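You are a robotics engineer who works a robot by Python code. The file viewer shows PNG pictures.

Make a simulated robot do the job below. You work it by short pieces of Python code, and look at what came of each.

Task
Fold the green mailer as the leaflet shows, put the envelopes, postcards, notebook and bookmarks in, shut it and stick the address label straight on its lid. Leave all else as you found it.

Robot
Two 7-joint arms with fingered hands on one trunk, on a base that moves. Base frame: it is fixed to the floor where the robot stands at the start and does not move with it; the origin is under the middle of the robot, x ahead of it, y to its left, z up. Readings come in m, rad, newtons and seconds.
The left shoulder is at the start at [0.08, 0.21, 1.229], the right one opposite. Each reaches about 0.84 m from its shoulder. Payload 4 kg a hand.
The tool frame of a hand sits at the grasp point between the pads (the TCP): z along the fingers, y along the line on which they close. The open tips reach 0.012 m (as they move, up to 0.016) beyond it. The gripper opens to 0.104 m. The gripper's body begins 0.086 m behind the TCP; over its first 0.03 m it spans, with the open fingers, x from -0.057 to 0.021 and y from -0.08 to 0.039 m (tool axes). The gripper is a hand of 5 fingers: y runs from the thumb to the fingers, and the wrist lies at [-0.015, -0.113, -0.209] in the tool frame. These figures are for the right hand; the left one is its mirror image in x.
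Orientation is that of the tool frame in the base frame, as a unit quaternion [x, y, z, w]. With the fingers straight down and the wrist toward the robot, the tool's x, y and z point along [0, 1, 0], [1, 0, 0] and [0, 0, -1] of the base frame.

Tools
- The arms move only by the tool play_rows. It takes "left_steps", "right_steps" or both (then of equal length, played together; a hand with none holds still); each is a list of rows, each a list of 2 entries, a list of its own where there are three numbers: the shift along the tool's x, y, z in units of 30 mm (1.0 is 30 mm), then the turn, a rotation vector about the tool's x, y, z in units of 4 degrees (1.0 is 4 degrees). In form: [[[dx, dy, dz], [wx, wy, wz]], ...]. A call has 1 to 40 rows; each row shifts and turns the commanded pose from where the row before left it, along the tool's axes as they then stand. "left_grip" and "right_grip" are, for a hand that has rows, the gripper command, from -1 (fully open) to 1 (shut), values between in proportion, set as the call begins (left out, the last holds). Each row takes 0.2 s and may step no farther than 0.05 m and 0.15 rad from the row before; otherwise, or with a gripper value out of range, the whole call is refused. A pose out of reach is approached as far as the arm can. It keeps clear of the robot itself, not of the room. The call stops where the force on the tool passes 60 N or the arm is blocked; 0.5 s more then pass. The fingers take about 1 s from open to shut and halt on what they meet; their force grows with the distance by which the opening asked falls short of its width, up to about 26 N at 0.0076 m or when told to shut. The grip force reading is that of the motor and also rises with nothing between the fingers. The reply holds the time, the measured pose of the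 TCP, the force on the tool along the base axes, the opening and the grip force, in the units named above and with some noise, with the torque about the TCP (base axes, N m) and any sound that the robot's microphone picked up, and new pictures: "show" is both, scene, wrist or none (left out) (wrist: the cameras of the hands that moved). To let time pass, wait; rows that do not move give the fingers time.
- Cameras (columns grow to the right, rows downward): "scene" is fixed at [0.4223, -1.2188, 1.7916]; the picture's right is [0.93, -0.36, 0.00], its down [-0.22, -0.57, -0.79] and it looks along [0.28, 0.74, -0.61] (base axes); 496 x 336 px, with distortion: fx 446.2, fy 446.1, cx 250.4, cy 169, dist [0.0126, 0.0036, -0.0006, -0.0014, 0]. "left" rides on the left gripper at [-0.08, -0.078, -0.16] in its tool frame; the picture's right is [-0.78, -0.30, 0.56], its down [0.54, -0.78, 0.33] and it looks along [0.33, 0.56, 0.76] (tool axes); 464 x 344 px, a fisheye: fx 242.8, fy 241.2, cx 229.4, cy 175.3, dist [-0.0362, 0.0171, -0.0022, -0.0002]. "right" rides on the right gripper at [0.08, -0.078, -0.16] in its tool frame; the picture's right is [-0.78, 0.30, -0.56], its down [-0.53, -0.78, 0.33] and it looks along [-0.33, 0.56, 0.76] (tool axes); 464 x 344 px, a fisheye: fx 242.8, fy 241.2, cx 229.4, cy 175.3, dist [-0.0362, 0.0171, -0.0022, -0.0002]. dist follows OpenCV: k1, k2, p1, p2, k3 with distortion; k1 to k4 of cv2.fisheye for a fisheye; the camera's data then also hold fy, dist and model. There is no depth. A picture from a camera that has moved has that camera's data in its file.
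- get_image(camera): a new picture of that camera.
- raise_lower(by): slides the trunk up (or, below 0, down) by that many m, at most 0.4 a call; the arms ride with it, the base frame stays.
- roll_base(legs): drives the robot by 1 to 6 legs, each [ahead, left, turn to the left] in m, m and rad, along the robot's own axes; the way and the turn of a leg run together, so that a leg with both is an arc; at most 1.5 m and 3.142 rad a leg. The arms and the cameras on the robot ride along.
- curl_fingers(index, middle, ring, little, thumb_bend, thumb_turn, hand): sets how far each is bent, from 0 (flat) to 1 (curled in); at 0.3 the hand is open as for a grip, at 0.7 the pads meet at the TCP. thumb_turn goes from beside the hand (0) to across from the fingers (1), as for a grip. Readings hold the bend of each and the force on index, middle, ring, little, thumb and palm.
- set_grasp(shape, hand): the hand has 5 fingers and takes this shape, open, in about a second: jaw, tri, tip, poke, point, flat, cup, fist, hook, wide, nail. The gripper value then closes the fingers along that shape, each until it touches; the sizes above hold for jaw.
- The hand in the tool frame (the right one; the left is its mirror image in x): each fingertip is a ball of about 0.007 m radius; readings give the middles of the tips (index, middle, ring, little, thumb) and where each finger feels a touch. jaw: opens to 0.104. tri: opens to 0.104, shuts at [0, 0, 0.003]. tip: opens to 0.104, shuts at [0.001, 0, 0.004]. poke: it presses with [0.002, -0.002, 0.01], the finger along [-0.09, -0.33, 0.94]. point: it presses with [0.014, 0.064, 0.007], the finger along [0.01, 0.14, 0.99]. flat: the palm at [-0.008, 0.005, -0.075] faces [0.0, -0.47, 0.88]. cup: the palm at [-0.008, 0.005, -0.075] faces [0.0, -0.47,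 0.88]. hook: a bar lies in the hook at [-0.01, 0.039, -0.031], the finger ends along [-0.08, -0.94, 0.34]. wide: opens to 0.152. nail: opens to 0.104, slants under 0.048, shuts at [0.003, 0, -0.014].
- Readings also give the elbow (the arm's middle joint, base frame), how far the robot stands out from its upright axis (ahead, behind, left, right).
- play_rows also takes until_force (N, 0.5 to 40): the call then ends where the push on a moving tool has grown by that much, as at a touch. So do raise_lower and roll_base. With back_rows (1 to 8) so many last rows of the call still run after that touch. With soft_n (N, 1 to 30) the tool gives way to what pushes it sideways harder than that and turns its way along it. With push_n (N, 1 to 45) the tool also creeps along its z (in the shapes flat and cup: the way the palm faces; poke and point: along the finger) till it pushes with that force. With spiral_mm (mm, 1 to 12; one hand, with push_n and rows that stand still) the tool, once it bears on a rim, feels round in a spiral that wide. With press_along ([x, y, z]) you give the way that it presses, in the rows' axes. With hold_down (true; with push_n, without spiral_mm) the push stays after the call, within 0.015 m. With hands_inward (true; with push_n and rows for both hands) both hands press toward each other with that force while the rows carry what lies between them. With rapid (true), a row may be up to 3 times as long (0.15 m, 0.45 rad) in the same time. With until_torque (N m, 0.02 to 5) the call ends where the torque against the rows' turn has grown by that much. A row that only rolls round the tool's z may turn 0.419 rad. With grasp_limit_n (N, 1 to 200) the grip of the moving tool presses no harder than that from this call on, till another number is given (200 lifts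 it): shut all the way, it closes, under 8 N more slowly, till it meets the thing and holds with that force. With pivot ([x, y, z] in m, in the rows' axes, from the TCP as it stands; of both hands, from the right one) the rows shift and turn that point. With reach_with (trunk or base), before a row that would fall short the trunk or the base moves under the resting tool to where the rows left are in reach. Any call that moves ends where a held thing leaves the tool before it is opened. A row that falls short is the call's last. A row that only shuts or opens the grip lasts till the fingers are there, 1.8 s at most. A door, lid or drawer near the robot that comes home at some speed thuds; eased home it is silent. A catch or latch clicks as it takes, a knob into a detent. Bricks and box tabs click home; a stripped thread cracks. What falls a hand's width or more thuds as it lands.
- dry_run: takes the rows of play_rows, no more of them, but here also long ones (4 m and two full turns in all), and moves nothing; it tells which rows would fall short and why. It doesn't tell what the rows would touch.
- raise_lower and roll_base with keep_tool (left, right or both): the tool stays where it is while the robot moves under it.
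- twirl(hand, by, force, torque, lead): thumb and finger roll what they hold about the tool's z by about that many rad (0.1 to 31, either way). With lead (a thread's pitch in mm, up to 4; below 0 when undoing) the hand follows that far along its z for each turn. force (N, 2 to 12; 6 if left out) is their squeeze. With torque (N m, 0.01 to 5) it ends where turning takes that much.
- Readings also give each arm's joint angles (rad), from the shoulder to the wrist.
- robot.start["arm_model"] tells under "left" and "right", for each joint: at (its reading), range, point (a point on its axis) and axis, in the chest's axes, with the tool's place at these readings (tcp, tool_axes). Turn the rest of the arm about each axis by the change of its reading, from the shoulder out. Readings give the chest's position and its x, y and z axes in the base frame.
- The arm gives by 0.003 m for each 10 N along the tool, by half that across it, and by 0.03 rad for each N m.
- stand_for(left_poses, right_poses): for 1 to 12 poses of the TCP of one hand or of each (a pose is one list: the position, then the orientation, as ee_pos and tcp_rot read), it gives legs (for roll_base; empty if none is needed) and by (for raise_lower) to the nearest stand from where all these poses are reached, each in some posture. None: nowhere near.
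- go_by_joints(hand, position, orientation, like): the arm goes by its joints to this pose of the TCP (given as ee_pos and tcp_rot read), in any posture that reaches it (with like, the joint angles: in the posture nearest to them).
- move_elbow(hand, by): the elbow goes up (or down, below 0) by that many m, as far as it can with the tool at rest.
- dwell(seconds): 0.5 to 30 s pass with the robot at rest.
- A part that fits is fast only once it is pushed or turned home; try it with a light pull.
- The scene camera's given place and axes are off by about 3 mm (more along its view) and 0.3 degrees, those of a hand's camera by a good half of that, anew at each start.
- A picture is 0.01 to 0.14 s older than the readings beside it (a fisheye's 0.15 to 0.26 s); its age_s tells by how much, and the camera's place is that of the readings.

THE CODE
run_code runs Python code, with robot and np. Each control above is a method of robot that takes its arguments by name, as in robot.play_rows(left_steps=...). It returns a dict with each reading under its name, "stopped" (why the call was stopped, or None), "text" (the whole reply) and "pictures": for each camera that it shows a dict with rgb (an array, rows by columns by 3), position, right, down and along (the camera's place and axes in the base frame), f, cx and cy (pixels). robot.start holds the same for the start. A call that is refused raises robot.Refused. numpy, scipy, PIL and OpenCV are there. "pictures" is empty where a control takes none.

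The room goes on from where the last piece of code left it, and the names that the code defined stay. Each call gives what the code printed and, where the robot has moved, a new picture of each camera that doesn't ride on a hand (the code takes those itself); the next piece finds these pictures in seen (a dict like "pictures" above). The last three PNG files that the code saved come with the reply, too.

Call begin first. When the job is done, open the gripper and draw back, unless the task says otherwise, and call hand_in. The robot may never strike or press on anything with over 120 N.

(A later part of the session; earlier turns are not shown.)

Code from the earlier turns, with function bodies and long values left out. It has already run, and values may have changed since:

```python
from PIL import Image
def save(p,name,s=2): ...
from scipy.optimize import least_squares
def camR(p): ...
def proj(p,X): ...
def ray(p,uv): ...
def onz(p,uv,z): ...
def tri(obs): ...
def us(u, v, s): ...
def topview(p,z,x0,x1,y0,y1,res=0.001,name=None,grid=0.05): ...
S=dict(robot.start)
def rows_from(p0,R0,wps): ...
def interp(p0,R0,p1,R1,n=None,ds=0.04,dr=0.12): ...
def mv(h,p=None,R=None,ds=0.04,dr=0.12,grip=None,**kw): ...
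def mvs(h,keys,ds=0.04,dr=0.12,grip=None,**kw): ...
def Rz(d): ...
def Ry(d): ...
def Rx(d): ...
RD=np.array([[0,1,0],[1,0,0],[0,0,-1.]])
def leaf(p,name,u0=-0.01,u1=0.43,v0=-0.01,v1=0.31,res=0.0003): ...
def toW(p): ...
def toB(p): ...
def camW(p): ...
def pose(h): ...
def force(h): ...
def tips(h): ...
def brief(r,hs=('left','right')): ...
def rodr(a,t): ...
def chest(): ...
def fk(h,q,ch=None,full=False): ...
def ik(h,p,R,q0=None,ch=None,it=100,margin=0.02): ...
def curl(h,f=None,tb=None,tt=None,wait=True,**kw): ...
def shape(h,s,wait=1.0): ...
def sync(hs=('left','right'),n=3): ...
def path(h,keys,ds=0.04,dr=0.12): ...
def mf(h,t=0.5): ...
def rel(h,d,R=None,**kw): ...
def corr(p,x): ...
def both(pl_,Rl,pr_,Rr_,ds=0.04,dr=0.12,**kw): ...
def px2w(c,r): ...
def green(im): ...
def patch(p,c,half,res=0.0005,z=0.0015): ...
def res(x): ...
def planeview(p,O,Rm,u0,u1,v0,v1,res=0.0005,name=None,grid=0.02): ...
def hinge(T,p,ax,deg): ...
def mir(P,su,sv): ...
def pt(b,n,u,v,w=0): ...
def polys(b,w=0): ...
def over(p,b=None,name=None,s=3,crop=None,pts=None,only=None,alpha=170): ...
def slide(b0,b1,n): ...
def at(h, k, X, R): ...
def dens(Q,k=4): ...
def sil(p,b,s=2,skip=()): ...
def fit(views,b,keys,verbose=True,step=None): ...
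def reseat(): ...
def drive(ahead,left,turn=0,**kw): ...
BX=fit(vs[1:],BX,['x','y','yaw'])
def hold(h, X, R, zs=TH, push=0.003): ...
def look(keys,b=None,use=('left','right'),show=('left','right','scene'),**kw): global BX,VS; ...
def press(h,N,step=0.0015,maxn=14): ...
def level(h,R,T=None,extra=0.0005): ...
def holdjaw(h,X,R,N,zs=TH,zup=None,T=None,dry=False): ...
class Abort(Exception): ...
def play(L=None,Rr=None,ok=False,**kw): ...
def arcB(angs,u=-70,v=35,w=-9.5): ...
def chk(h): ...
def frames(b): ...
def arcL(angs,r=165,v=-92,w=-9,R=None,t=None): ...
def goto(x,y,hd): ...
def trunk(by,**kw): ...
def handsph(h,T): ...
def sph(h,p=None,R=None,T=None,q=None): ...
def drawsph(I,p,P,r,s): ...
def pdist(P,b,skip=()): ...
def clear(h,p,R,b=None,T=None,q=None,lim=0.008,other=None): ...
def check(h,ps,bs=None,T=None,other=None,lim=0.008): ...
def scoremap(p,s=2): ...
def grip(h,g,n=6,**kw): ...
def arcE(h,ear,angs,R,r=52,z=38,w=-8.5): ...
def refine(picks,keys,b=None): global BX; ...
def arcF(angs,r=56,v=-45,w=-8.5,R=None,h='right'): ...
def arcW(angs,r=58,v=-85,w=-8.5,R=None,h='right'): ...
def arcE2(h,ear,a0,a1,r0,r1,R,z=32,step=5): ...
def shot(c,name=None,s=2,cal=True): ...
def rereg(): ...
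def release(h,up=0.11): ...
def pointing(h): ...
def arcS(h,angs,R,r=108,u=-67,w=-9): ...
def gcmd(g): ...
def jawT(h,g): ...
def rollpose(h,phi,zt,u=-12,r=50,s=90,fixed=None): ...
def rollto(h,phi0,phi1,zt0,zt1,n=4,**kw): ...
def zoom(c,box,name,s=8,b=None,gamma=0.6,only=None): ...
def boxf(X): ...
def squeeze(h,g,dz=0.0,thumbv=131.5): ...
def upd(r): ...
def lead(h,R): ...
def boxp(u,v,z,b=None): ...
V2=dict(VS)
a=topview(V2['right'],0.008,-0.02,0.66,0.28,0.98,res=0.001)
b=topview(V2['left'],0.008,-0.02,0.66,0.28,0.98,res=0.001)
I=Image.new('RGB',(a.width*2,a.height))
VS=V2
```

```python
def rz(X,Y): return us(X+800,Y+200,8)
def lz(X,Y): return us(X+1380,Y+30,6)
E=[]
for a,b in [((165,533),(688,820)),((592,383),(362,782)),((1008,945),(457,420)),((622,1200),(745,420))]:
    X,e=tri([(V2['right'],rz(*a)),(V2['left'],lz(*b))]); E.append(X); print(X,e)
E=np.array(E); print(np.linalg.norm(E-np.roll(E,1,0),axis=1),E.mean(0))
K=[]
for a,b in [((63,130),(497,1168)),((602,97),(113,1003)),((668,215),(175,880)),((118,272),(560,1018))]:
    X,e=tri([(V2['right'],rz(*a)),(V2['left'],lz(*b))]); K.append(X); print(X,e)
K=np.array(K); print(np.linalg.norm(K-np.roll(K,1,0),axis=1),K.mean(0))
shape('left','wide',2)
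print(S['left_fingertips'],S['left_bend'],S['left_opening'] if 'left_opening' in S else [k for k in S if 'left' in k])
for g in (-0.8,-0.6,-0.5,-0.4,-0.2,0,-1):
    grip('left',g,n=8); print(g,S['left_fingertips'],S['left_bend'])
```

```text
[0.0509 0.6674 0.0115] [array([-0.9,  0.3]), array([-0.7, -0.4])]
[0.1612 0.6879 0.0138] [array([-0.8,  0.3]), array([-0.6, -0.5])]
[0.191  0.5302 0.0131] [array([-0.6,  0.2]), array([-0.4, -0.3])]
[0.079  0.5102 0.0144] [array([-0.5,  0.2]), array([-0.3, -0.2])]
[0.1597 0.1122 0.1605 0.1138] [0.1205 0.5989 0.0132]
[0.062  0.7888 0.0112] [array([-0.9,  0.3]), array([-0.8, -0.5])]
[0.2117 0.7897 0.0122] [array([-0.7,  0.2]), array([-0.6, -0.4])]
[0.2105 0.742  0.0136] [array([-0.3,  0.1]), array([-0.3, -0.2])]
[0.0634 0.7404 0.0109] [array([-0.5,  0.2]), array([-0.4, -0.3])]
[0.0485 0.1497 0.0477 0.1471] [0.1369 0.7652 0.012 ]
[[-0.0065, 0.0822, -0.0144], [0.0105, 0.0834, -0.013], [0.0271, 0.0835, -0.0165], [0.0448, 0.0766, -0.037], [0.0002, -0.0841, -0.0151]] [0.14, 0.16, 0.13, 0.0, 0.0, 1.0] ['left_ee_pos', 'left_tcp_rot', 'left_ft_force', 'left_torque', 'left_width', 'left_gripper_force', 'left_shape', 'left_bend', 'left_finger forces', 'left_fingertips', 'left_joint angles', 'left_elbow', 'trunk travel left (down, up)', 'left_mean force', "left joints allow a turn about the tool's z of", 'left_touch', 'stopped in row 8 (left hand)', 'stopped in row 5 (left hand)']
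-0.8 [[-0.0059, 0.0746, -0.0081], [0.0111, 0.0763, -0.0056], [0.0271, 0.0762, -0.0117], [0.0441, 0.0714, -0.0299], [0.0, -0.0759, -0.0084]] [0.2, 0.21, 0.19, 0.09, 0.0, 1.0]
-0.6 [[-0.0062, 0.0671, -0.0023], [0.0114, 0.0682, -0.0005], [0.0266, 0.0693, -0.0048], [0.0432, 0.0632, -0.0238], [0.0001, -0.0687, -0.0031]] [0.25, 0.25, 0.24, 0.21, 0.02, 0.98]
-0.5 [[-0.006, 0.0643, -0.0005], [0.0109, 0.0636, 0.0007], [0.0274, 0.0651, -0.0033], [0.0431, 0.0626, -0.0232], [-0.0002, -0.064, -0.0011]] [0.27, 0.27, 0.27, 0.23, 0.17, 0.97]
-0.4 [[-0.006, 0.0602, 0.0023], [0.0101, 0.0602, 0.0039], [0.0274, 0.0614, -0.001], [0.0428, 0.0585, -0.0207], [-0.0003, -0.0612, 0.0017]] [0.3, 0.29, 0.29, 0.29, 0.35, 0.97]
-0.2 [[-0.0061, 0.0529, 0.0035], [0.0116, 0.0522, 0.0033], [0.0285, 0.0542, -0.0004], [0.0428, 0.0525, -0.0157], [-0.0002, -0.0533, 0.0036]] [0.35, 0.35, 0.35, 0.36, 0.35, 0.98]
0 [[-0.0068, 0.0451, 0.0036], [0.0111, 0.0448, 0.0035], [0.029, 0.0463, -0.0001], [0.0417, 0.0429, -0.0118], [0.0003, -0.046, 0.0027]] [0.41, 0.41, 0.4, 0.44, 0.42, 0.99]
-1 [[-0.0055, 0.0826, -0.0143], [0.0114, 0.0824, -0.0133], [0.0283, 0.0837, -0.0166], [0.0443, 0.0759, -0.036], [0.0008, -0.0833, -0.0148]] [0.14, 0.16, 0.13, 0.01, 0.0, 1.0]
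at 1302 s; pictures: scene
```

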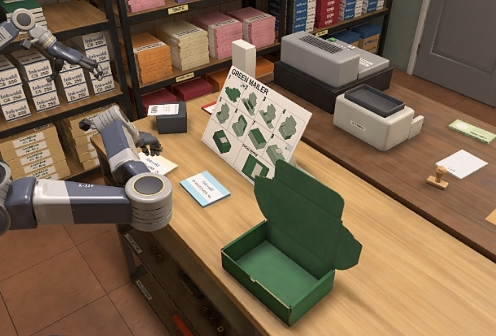

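```python
def rectfit(obs,L,Wd,z0=0.009,x0=None):
    # obs: list of (pic, uv, corner idx); corners: 0 near-left,1 far-left,2 far-right,3 near-right ; Wd along local x, L along local y
    C=np.array([[-1,1],[1,1],[1,-1],[-1,-1]])*[Wd/2,L/2]
    def f(x): return np.concatenate([proj(p,np.r_[x[:2],x[3]]+Rz(x[2])@np.r_[C[k],0])-np.array(uv) for p,uv,k in obs])
    m=np.mean([onz(p,uv,z0) for p,uv,k in obs],0)
    s=least_squares(f,[m[0],m[1],0,z0] if x0 is None else x0,x_scale=[.001,.001,1,.001]); print(np.round(s.x,4),np.round(s.fun,1)); return s.x
obs=[(V2['right'],rz(*a),k) for k,a in enumerate([(165,533),(592,383),(1008,945),(622,1200)])]+[(V2['left'],lz(*a),k) for k,a in enumerate([(688,820),(362,782),(457,420),(745,420)])]
ENV=rectfit(obs,0.162,0.114); rectfit(obs[:4],0.162,0.114); rectfit(obs[4:],0.162,0.114)
def gw(half): return float(np.clip((0.0455-half)/0.038,-1,1))
mv('right',[-0.02,0.30,0.13],Rz(40)@RD,quiet=True)
R=Rz(ENV[2])@RD
P=np.r_[ENV[:2],0]-R@[0.003,0,0]
mvs('left',[(P+[0,0,0.2],R),(P+[0,0,0.008],R)],dry=True)
mvs('left',[(P+[0,0,0.2],R),(P+[0,0,0.04],R)],grip=gw(0.073))
print(toW(S['left_elbow']),S['left_joint angles'])
robot.dwell(seconds=0.5)
VS={c:shot(c,False) for c in ('scene','left','right')}
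def rectpts(x,L,Wd): return [np.r_[x[:2],x[3]]+Rz(x[2])@np.r_[c,0] for c in np.array([[-1,1],[1,1],[1,-1],[-1,-1]])*[Wd/2,L/2]]
for c in ('left','right'): over(VS[c],None,c[0]+'.png',2,pts=rectpts(ENV,0.162,0.114)+list(tips('left')))
```

```text
[ 0.1213  0.599  10.4957  0.0127] [-1.2 -0.5 -0.7  0.2 -0.2  0.4 -0.   1.1 -0.8 -0.3 -1.2  0.1 -0.6 -0.4 -0.4 -0.2]
[ 0.1243  0.6005 10.3779  0.0098] [-0.1 -0.5 -0.1  0.4 -0.2  0.   0.3  0.1]
[ 0.1208  0.5975 10.6189  0.01  ] [ 0.1 -0.3 -0.2  0.2  0.1 -0.   0.1  0.1]
every row is in reach
left fingertips at the last pose, as now bent (base frame): [[0.648, 0.079, 0.882], [0.64, 0.094, 0.881], [0.633, 0.11, 0.885], [0.618, 0.121, 0.904], [0.497, 0.008, 0.883]]
t=1306.6 stop=None
  l p=[0.1246 0.5942 0.0391] F=[ 0.5 -0.1  0.1] w=0.1311 ff=[0.0, 0.1, 0.0, 0.0, 0.1, 0.1]
  extra {'stops so far': '1, the hardest at 62 N'}
[-0.168   0.828   0.2987] [0.634, 1.312, -1.737, 1.466, 0.698, -1.119, 1.264]
at 1307 s; pictures: scene, l.png, r.png
```

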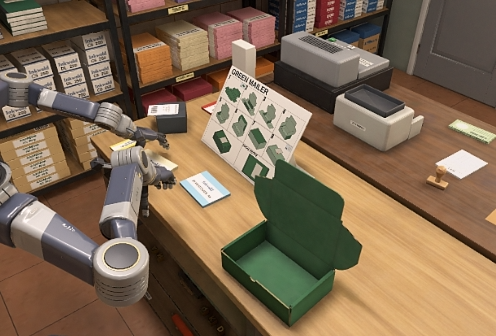

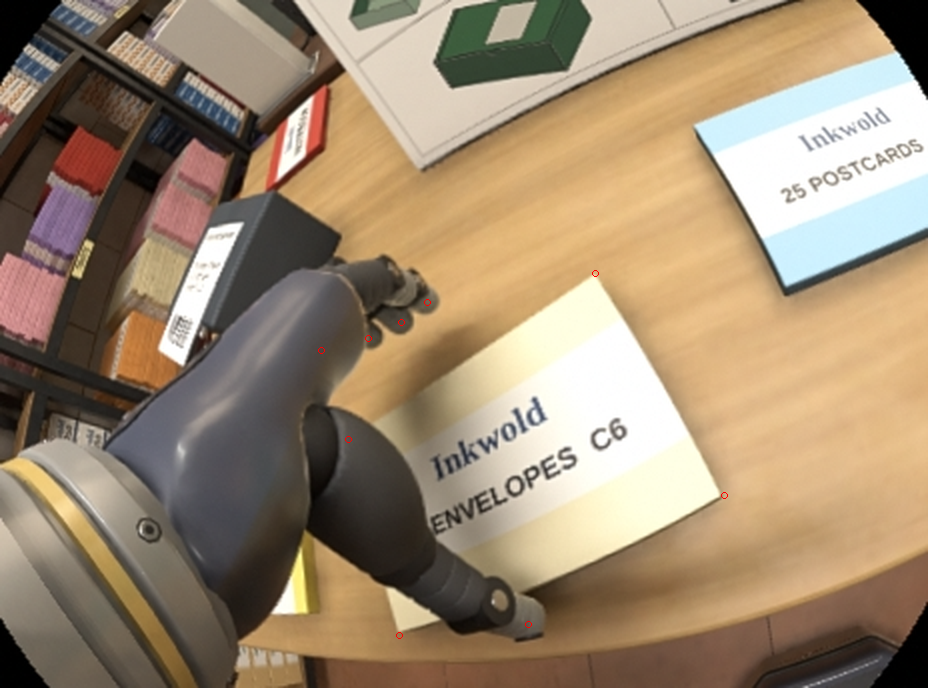

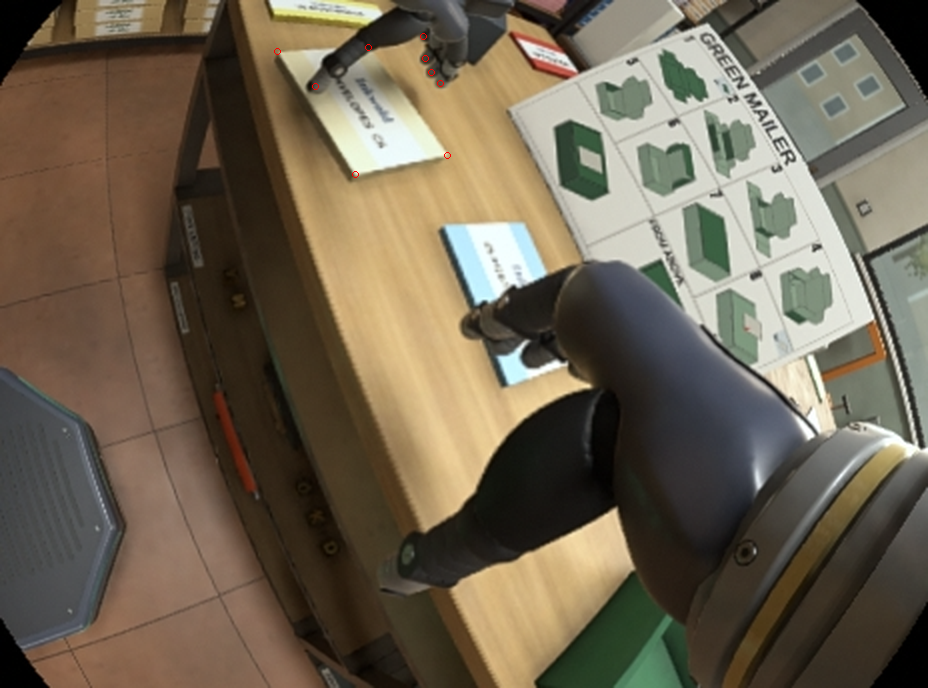

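```python
def tz(h): return np.round(tips(h)[:,2]*1000,1)
mv('left',P+[0,0,0.012],ds=0.01,quiet=True); print(mf('left'),tz('left'))
mv('left',P+[0,0,0.008],ds=0.002,quiet=True); print(mf('left'),tz('left'),S['left_finger forces'])
grip('left',gw(0.067),n=5); print(mf('left'),tz('left'),S['left_finger forces'])
r=grip('left',gw(0.052),n=10,grasp_limit_n=10,ok=True); print(mf('left'),tz('left'),S['left_finger forces'],S['left_fingertips'],S['left_width'],S.get('left_touch'))
VS={c:shot(c,c[0]+'.png') for c in ('left','right')}
```

```text
[-0.1236  0.0059 -0.37  ] [17.2 16.5 20.9 39.8 17.2]
[0.0241 0.1494 0.15  ] [13.8 13.1 17.5 36.4 13.8] [0.1, 0.0, 0.0, 0.0, 0.0, 0.0]
[0.4235 0.1232 3.09  ] [ 8.3  7.1  9.7 26.9 10.8] [0.7, 2.7, 0.0, 0.0, 0.6, 0.0]
[0.8547 0.3067 5.64  ] [ 7.7  6.4  9.4 26.7  9.6] [8.4, 3.1, 1.9, 0.0, 10.7, 0.0] [[-0.0066, 0.061, 0.0014], [0.0107, 0.0614, 0.0027], [0.0278, 0.0603, -0.0003], [0.0436, 0.0552, -0.0176], [-0.0005, -0.0634, -0.0015]] 0.1089 [[-0.0062, 0.0552, -0.0021], [0.0097, 0.0599, 0.0081], [0.0272, 0.0552, -0.001], None, [-0.0001, -0.058, -0.0032]]
at 1316 s; pictures: scene, l.png, r.png
```

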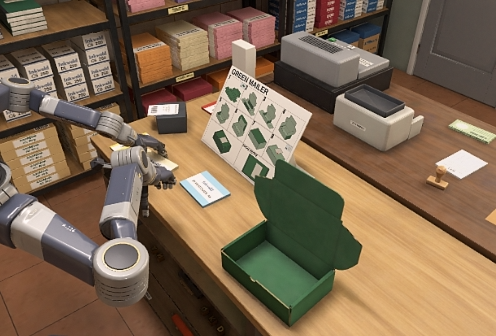

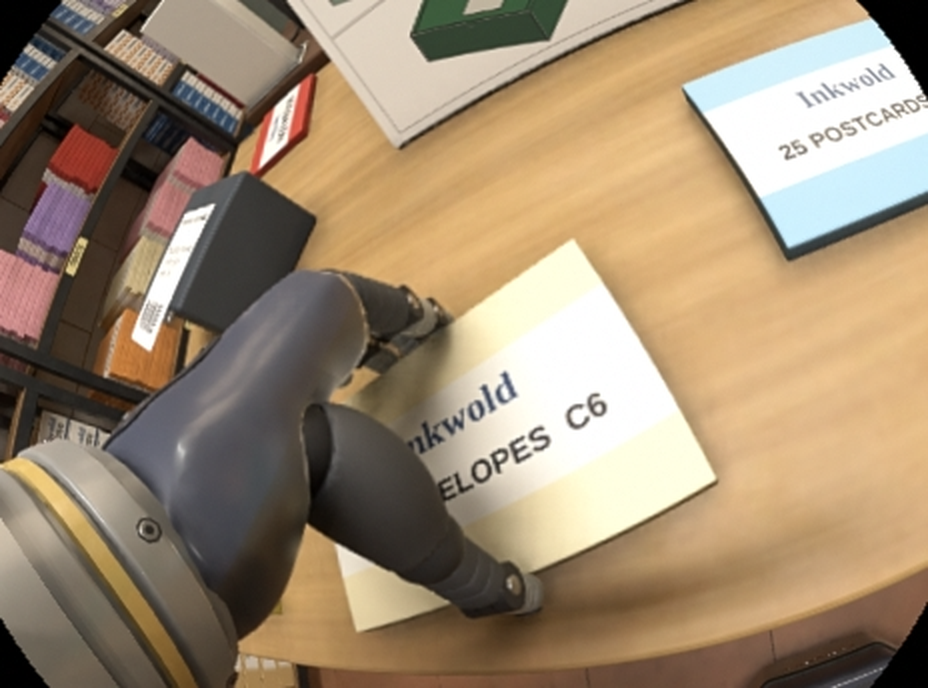

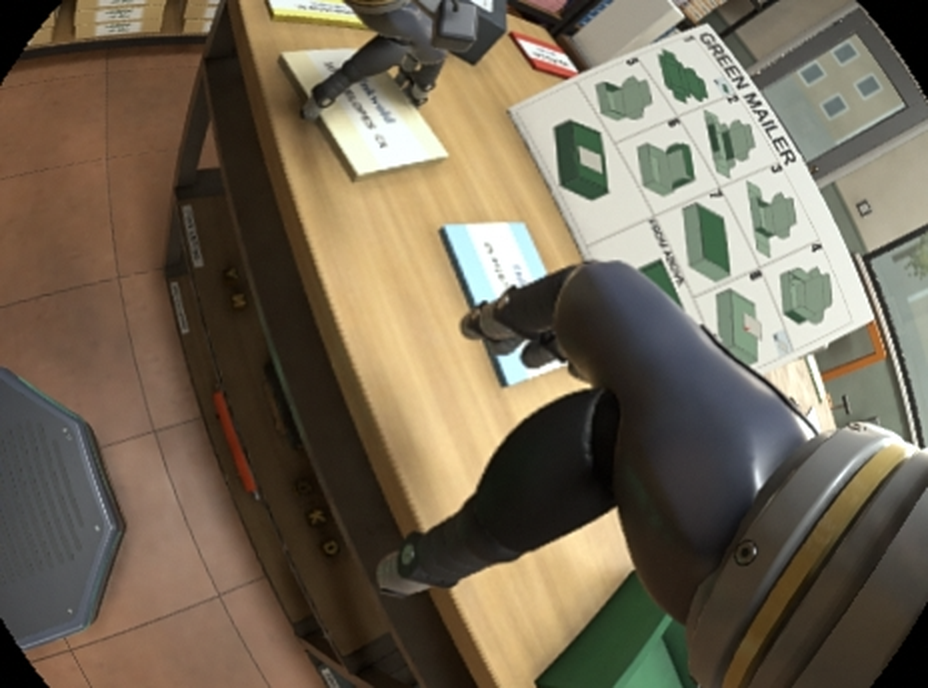

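```python
rel('left',[0,0,0.02],ds=0.003,ok=True); print(mf('left'),S['left_finger forces'],S['left_fingertips'],S.get('left_touch'))
robot.dwell(seconds=1.0); print(mf('left'),S['left_finger forces'],S['left_fingertips'],S.get('left_touch'))
VS={c:shot(c,c[0]+'.png') for c in ('left','right')}
```

```text
t=1317.9 stop=None
  l p=[0.1233 0.597  0.0261] F=[-0.2 -1.2 -0.7] w=0.1105 ff=[8.1, 2.1, 2.0, 0.0, 12.5, 0.1]
  extra {'left_touch': [[-0.0069, 0.0545, -0.0015], [0.0107, 0.0557, 0.0027], [0.0267, 0.0552, -0.0015], None, [0.0002, -0.0583, -0.0025]], 'stops so far': '1, the hardest at 62 N'}
[ 0.1743 -0.0107 -0.23  ] [8.3, 2.0, 1.9, 0.1, 12.5, 0.0] [[-0.0066, 0.061, 0.0014], [0.011, 0.0594, 0.0029], [0.0272, 0.06, 0.0002], [0.0436, 0.0552, -0.0176], [0.0006, -0.0633, -0.0017]] [[-0.0072, 0.0544, -0.0023], [0.0111, 0.0553, 0.0032], [0.0266, 0.0543, -0.0009], None, [-0.0003, -0.0579, -0.0029]]
[-0.0536  0.0997 -0.44  ] [8.8, 1.7, 2.1, 0.0, 13.1, 0.1] [[-0.0066, 0.061, 0.0014], [0.011, 0.0594, 0.0029], [0.0272, 0.06, 0.0002], [0.0436, 0.0552, -0.0176], [0.0006, -0.0633, -0.0017]] [[-0.0057, 0.0547, -0.0015], [0.0114, 0.0532, 0.0031], [0.0266, 0.0559, -0.0004], None, [-0.0006, -0.0581, -0.0029]]
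at 1320 s; pictures: scene, l.png, r.png
```

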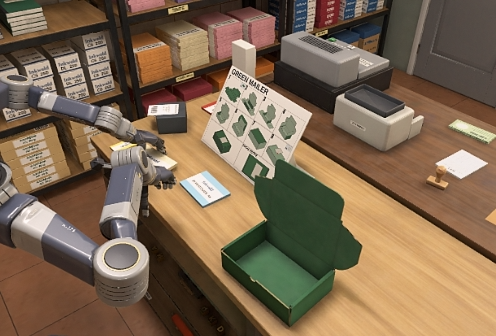

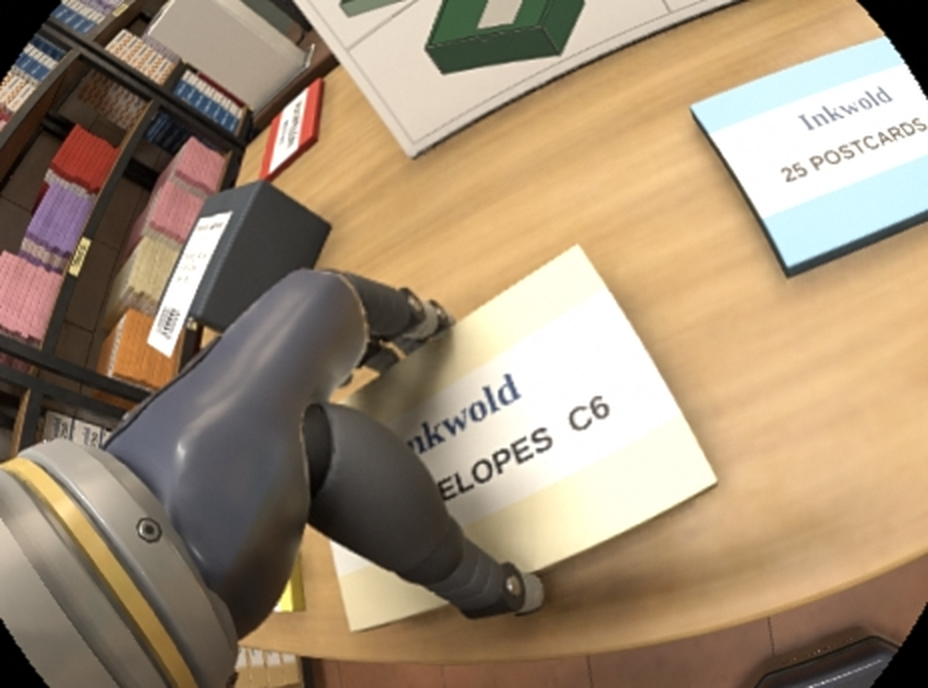

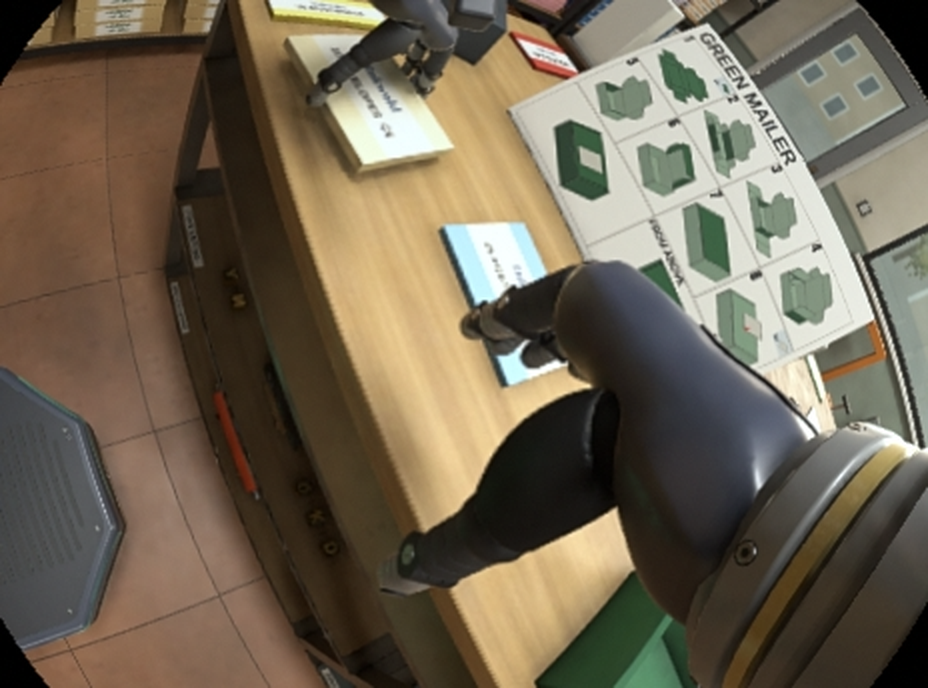

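```python
mv('right',[-0.08,0.13,0.17],Rz(35)@RD,quiet=True)
mv('left',[0.085,0.6,0.13],Rz(4)@RD,ds=0.015,dr=0.04)
goto(-0.47,-0.17,0)
print(mf('left'),S['left_finger forces'])
look(['x','y','yaw'])
```

```text
t=1323.6 stop=None
  l p=[0.0838 0.6005 0.129 ] F=[-0.4 -0.4 -0.1] w=0.1113 ff=[8.0, 1.5, 2.5, 0.0, 12.3, 0.0]
  extra {'left_touch': [[-0.006, 0.054, -0.0021], [0.0109, 0.054, 0.0029], [0.0268, 0.0545, 0.0001], None, [0.0001, -0.0587, -0.0032]], 'stops so far': '1, the hardest at 62 N'}
t=1327.3 stop=None
  l p=[ 0.0796 -0.0053  0.1289] F=[-0.2  0.5 -1.1] w=0.1110 ff=[8.1, 1.7, 2.0, 0.1, 12.2, 0.0]
  r p=[-0.0843 -0.4752  0.1697] F=[ 0.2 -0.5  0.1] w=0.0979 ff=[0.0, 0.1, 0.0, 0.0, 0.0, 0.0]
  extra {'left_touch': [[-0.0055, 0.0543, -0.0021], [0.0111, 0.0539, 0.0033], [0.0282, 0.0538, -0.001], None, [0.0004, -0.0583, -0.0032]], 'stops so far': '1, the hardest at 62 N'}
[-0.4728 -0.1761  0.3709] -0.029352376220177025
[-0.3535 -0.0294 -0.5   ] [8.0, 1.6, 2.1, 0.0, 12.3, 0.0]
{'x': 0.1317, 'y': -0.0416, 'yaw': 2.5}
at 1329 s; pictures: scene, l.png, r.png, s.png
```

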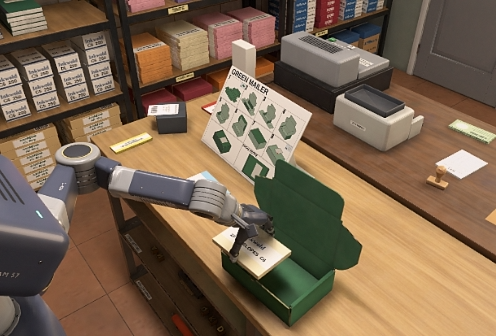

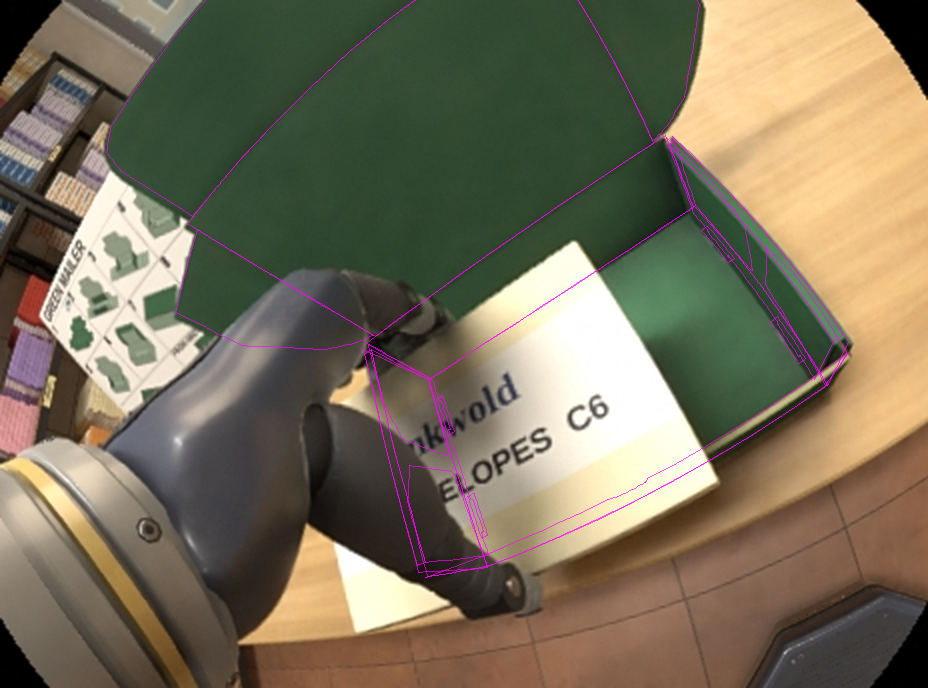

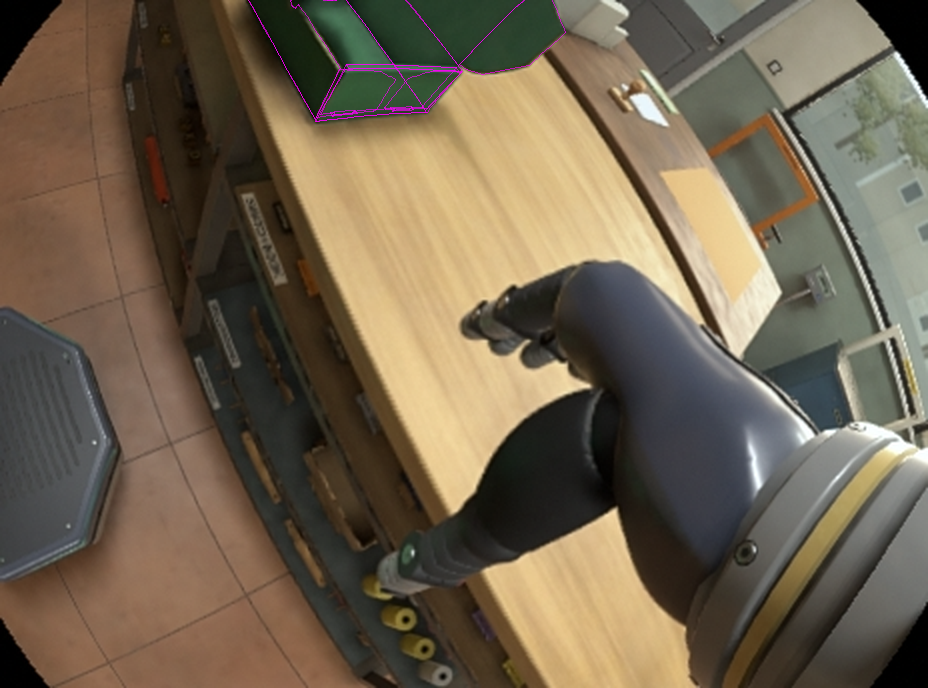

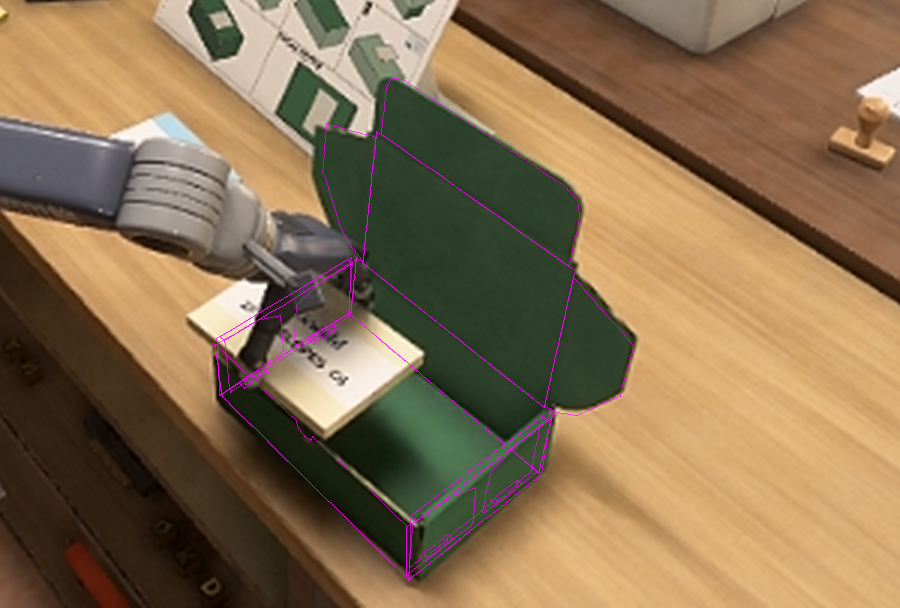

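```python
mv('right',[0.0,-0.30,0.2],Rz(35)@RD,quiet=True)
robot.dwell(seconds=0.5)
look(['x','y','yaw'],use=('right',),show=('right','left'))
print(fit([VS['left']],BX,['x','y','yaw'])['x'])
```

```text
{'x': 0.1308, 'y': -0.0414, 'yaw': 2.2}
{'x': 0.1321, 'y': -0.0417, 'yaw': 2.4}
0.13207943422308271
at 1332 s; pictures: scene, r.png, l.png
```

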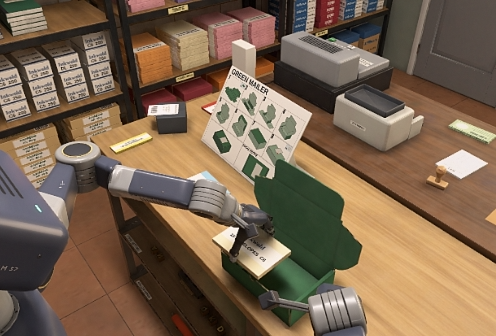

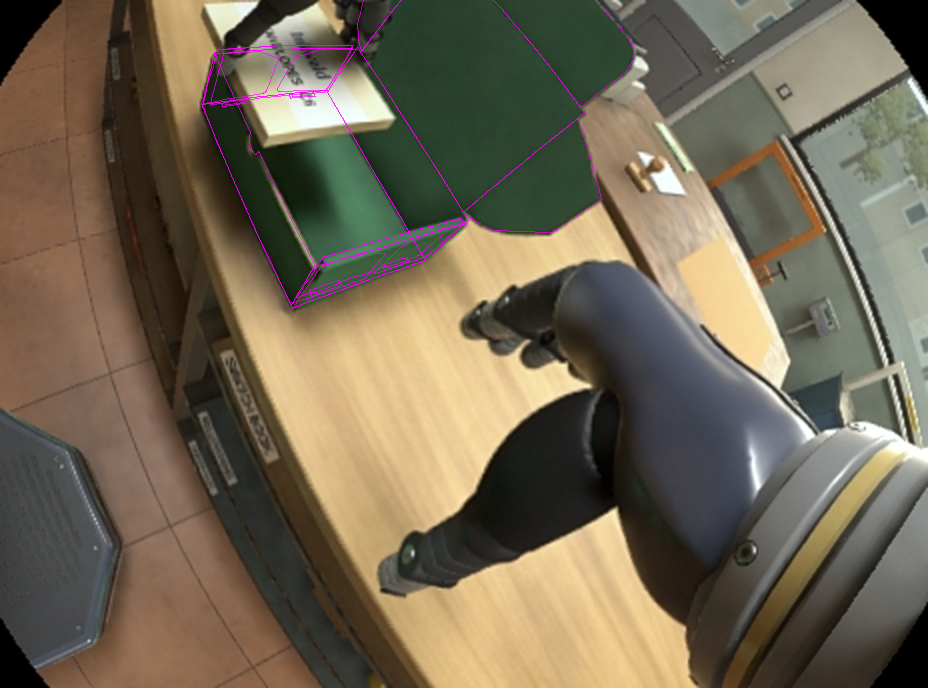

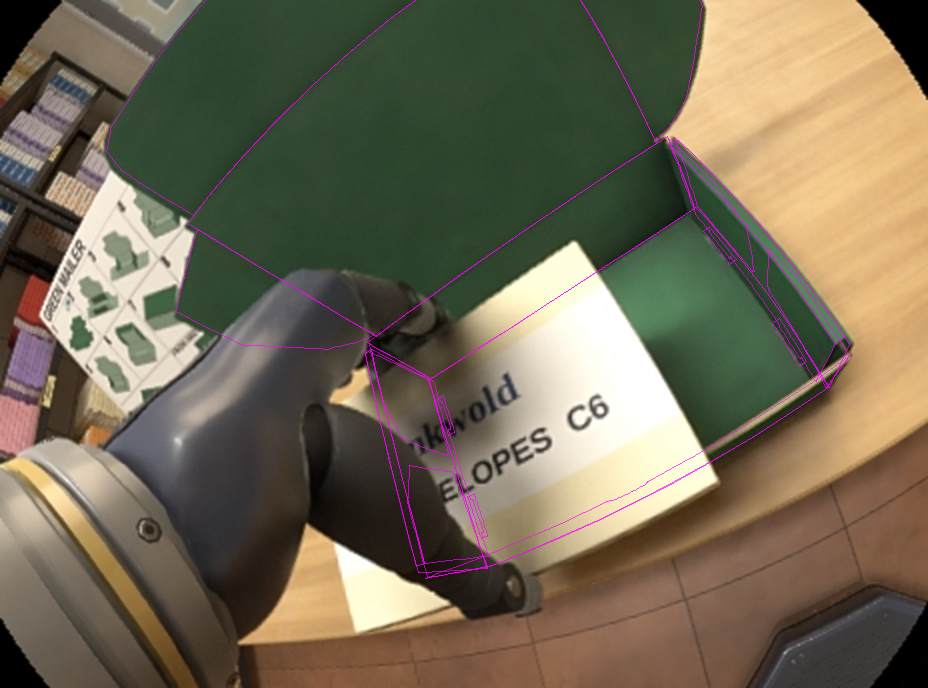

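```python
BX.update(x=0.1314,y=-0.0415,yaw=2.3)
R=Rz(BX['yaw'])@RD
keys=[(boxp(-1,-3,z),R) for z in (130,80,40,11)]
mvs('left',keys,dry=True); check('left',keys)
mv('left',boxp(-1,-3,110),R,ds=0.012,dr=0.03,quiet=True); print(boxf(tips('left')).round(1))
r=mv('left',boxp(-1,-3,45),R,ds=0.005,until_force=3); print(boxf(tips('left')).round(1))
look([],show=('left','right','scene'))
```

```text
every row is in reach
left fingertips at the last pose, as now bent (base frame): [[0.822, -0.551, 0.87], [0.816, -0.535, 0.869], [0.81, -0.52, 0.872], [0.801, -0.506, 0.89], [0.703, -0.585, 0.873]]
0  
1  
2  F:th=6
3  base:f1=-1 base:f0=-1 base:f2=0 base:th=1 table:f1=1 table:f0=2 table:f2=3
[[ 60.3  -8.4 109.4]
 [ 59.7   9.2 108.6]
 [ 58.8  24.8 110.4]
 [ 55.4  41.4 128.8]
 [-63.7  -2.6 112.5]]
t=1337.3 stop=None
  l p=[ 0.1314 -0.0451  0.045 ] F=[-0.3  0.2 -0.1] w=0.1107 ff=[7.9, 1.7, 2.3, 0.1, 12.1, 0.0]
  extra {'left_touch': [[-0.0058, 0.0541, -0.0022], [0.0101, 0.0533, 0.0026], [0.0284, 0.0534, -0.0008], None, [-0.0001, -0.0585, -0.0028]], 'stops so far': '1, the hardest at 62 N'}
[[ 59.9  -9.6  43.1]
 [ 59.4   5.9  41.7]
 [ 59.   24.2  44.9]
 [ 54.9  40.2  62.5]
 [-64.2  -3.9  46.2]]
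at 1337 s; pictures: scene, l.png, r.png, s.png
```

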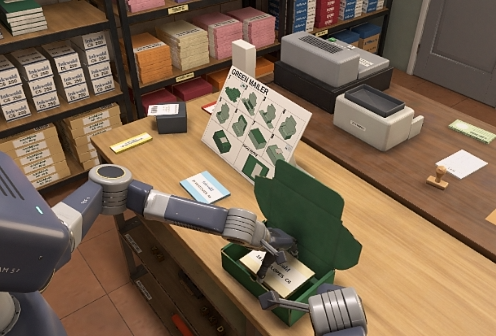

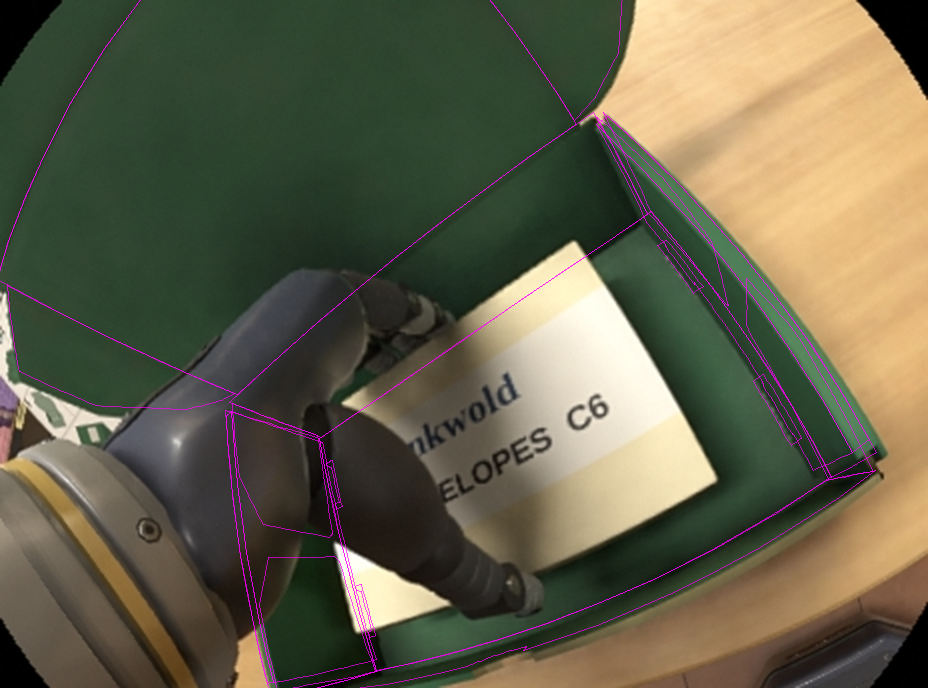

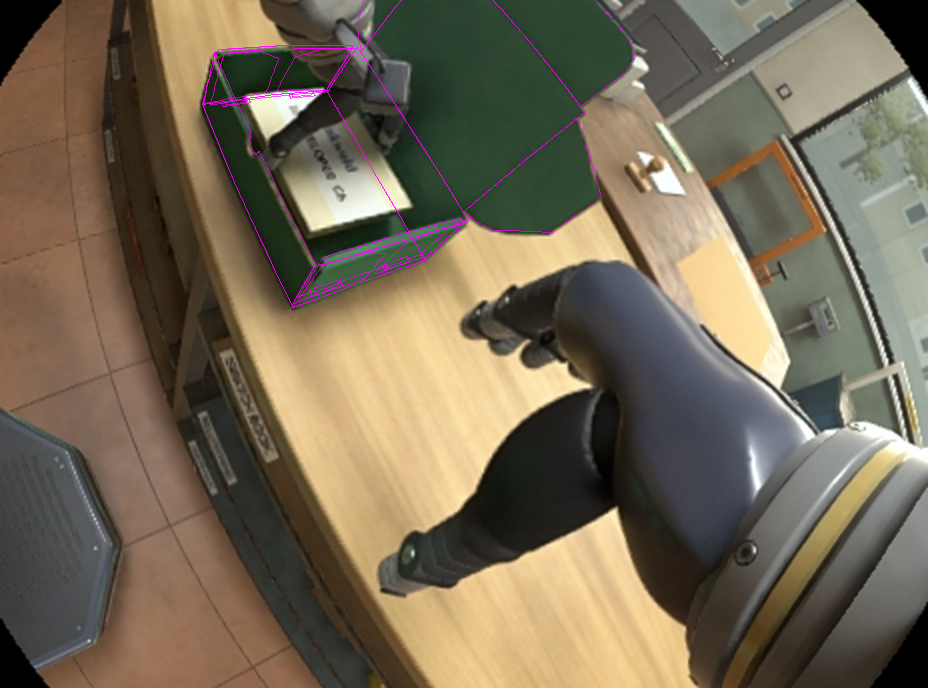

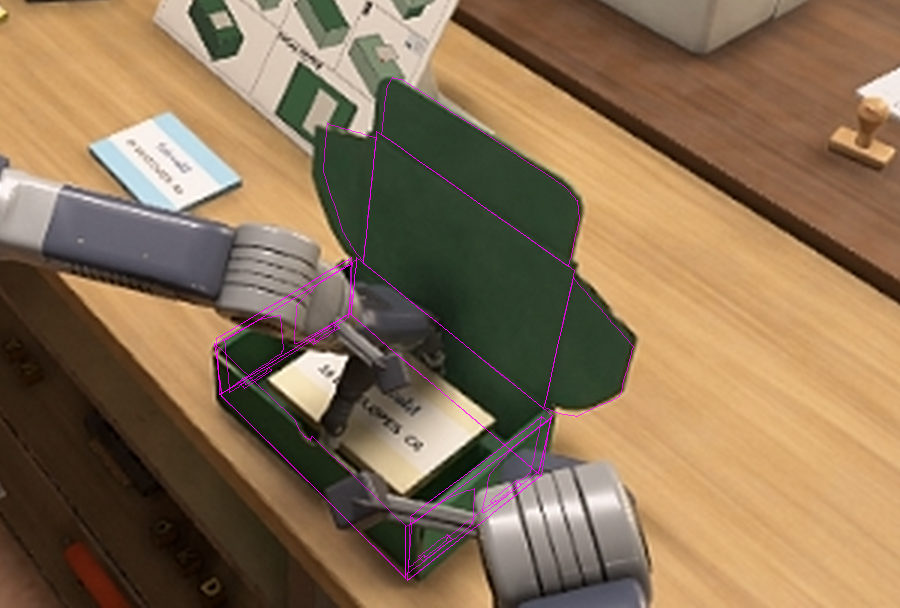

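```python
r=mv('left',boxp(0.5,-3,11.5),R,ds=0.003,until_force=3); print(boxf(tips('left')).round(1),mf('left'))
grip('left',gw(0.0665),n=8,ok=True); print(boxf(tips('left')).round(1),mf('left'),S['left_finger forces'])
look([],show=('left','right'))
```

```text
t=1340.1 stop=None
  l p=[ 0.1311 -0.0442  0.0132] F=[-0.6 -0.5  1.9] w=0.1111 ff=[7.6, 3.2, 2.2, 0.1, 12.2, 0.0]
  extra {'left_touch': [[-0.0061, 0.0546, -0.0022], [0.0114, 0.0561, 0.0051], [0.0276, 0.0537, -0.0022], None, [-0.0004, -0.0597, -0.0032]], 'stops so far': '1, the hardest at 62 N'}
[[ 59.6  -8.7  11.5]
 [ 59.3   8.4   9.9]
 [ 58.3  24.6  13.2]
 [ 54.7  41.1  30.8]
 [-64.4  -2.9  14.2]] [-0.5367 -0.3606  0.99  ]
[[ 62.8  -8.   13.2]
 [ 63.5   8.9  11.6]
 [ 63.6  24.3  13.8]
 [ 56.8  41.3  32.7]
 [-66.4  -3.2  15.9]] [-0.374   0.5616 -0.03  ] [0.3, 0.7, 0.0, 0.0, 0.1, 0.0]
at 1343 s; pictures: scene, l.png, r.png
```

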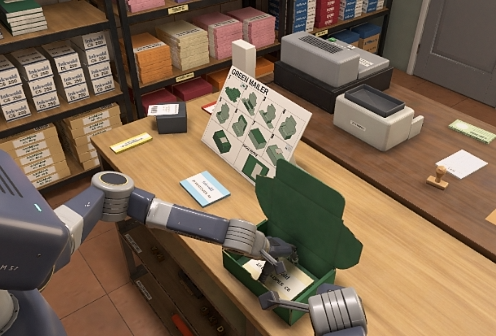

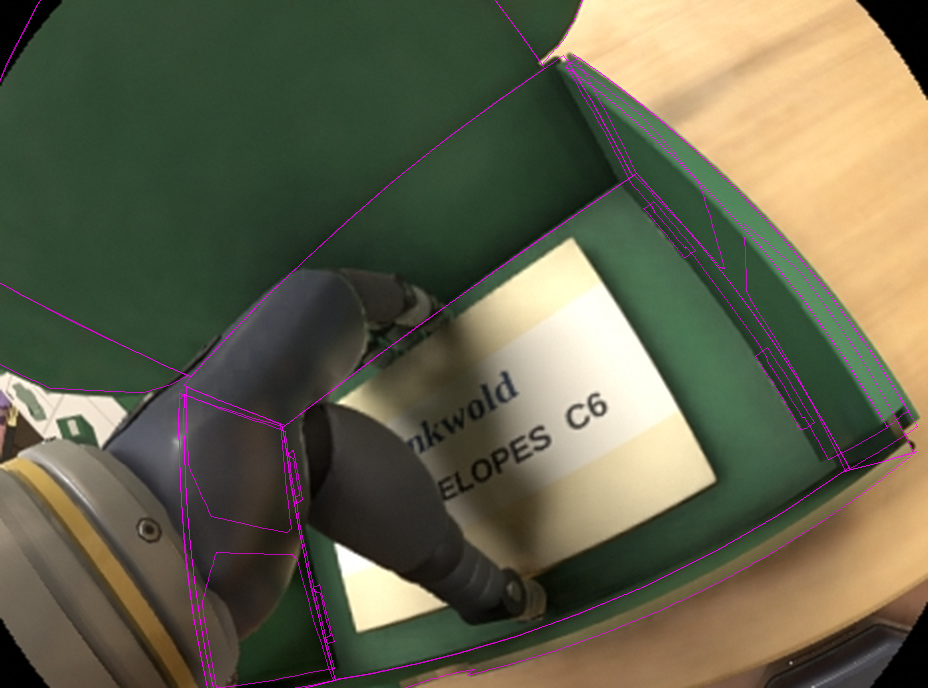

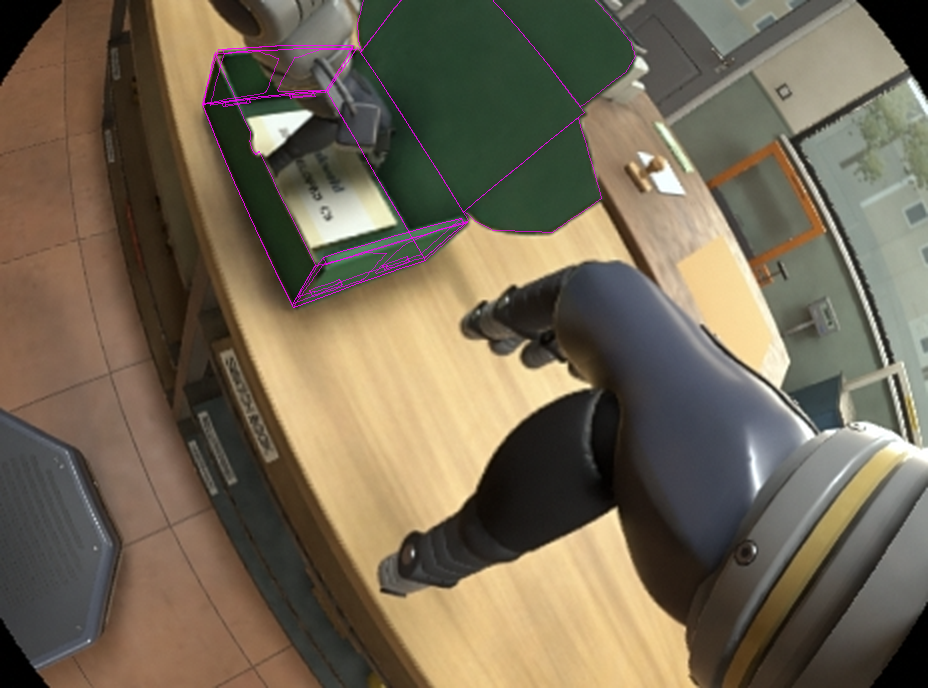

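```python
rel('left',[0,0,0.022],ds=0.003,ok=True,quiet=True); print(mf('left'),S['left_finger forces'])
rel('left',[0,0,0.025],ds=0.008,ok=True,quiet=True)
curl('left',0.92); print(S['left_bend'],S['left_fingertips'],boxf(tips('left')).round(1))
look(['x','y','yaw'],use=('right',),show=('left','right'))
```

```text
[-0.9741 -0.0097  0.16  ] [0.1, 0.4, 0.0, 0.1, 0.1, 0.0]
[0.8, 0.82, 0.81, 0.77, 0.3, 1.0] [[-0.0059, -0.0131, -0.0132], [0.01, -0.0071, -0.0235], [0.0247, -0.0115, -0.0203], [0.0362, -0.0062, -0.0189], [-0.0007, -0.0662, -0.003]] [[-11.4  -8.   72.7]
 [ -5.3   7.9  83. ]
 [ -9.6  22.6  79.8]
 [ -4.3  34.1  78.4]
 [-64.5  -2.5  62.6]]
{'x': 0.1355, 'y': -0.041, 'yaw': 2.1}
at 1352 s; pictures: scene, l.png, r.png
```

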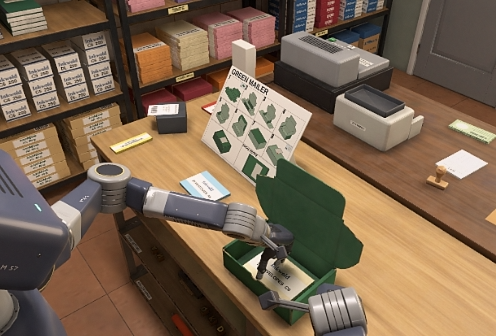

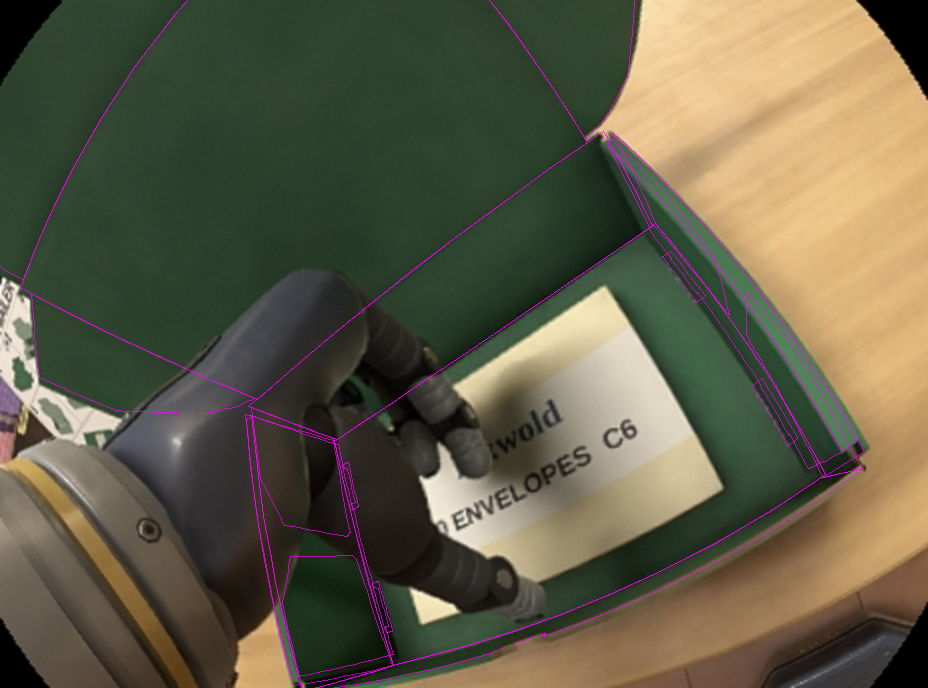

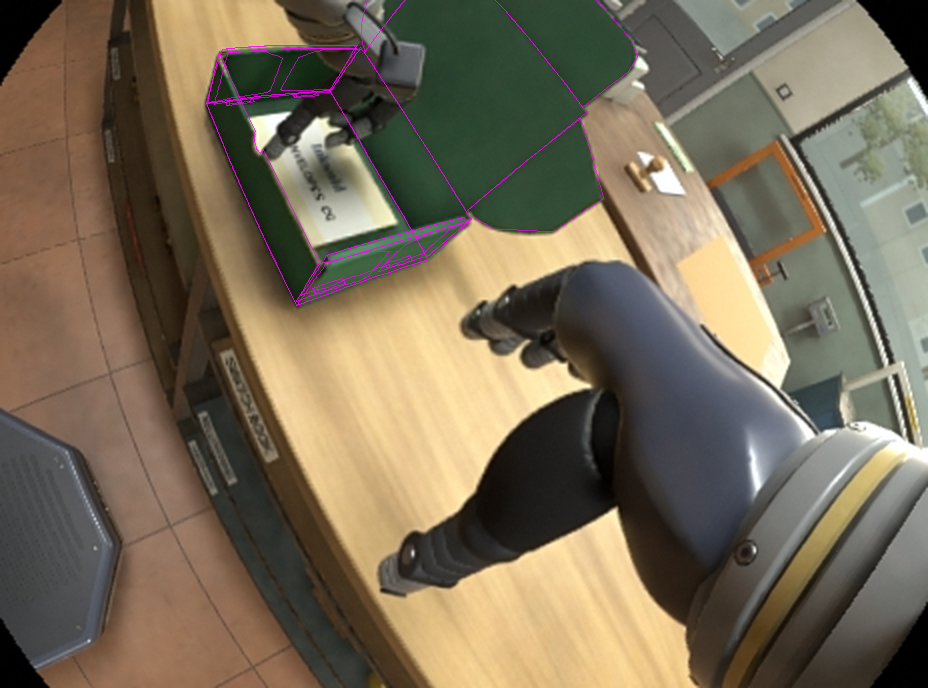

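```python
curl('left',1.0); print(S['left_bend'],S['left_fingertips'])
env=rectfit([(VS['left'],us(607,286,2),2),(VS['left'],us(723,488,2),3),(VS['left'],us(422,624,2),0)],0.162,0.114,z0=0.0127); print(boxf(np.r_[env[:2],env[3]]),env[2]-BX['yaw'])
```

```text
[0.86, 0.95, 0.92, 0.86, 0.17, 1.0] [[-0.0041, -0.0177, -0.0281], [0.0104, -0.0144, -0.0499], [0.0237, -0.0221, -0.0478], [0.0327, -0.0191, -0.0364], [-0.0007, -0.0662, -0.003]]
[ 0.1339 -0.0398  2.012   0.0132] [-0.6 -0.2  0.4  0.5  0.3 -0.4]
[-1.5961  1.2962 13.1528] -0.06312003141940181
at 1354 s; pictures: scene
```

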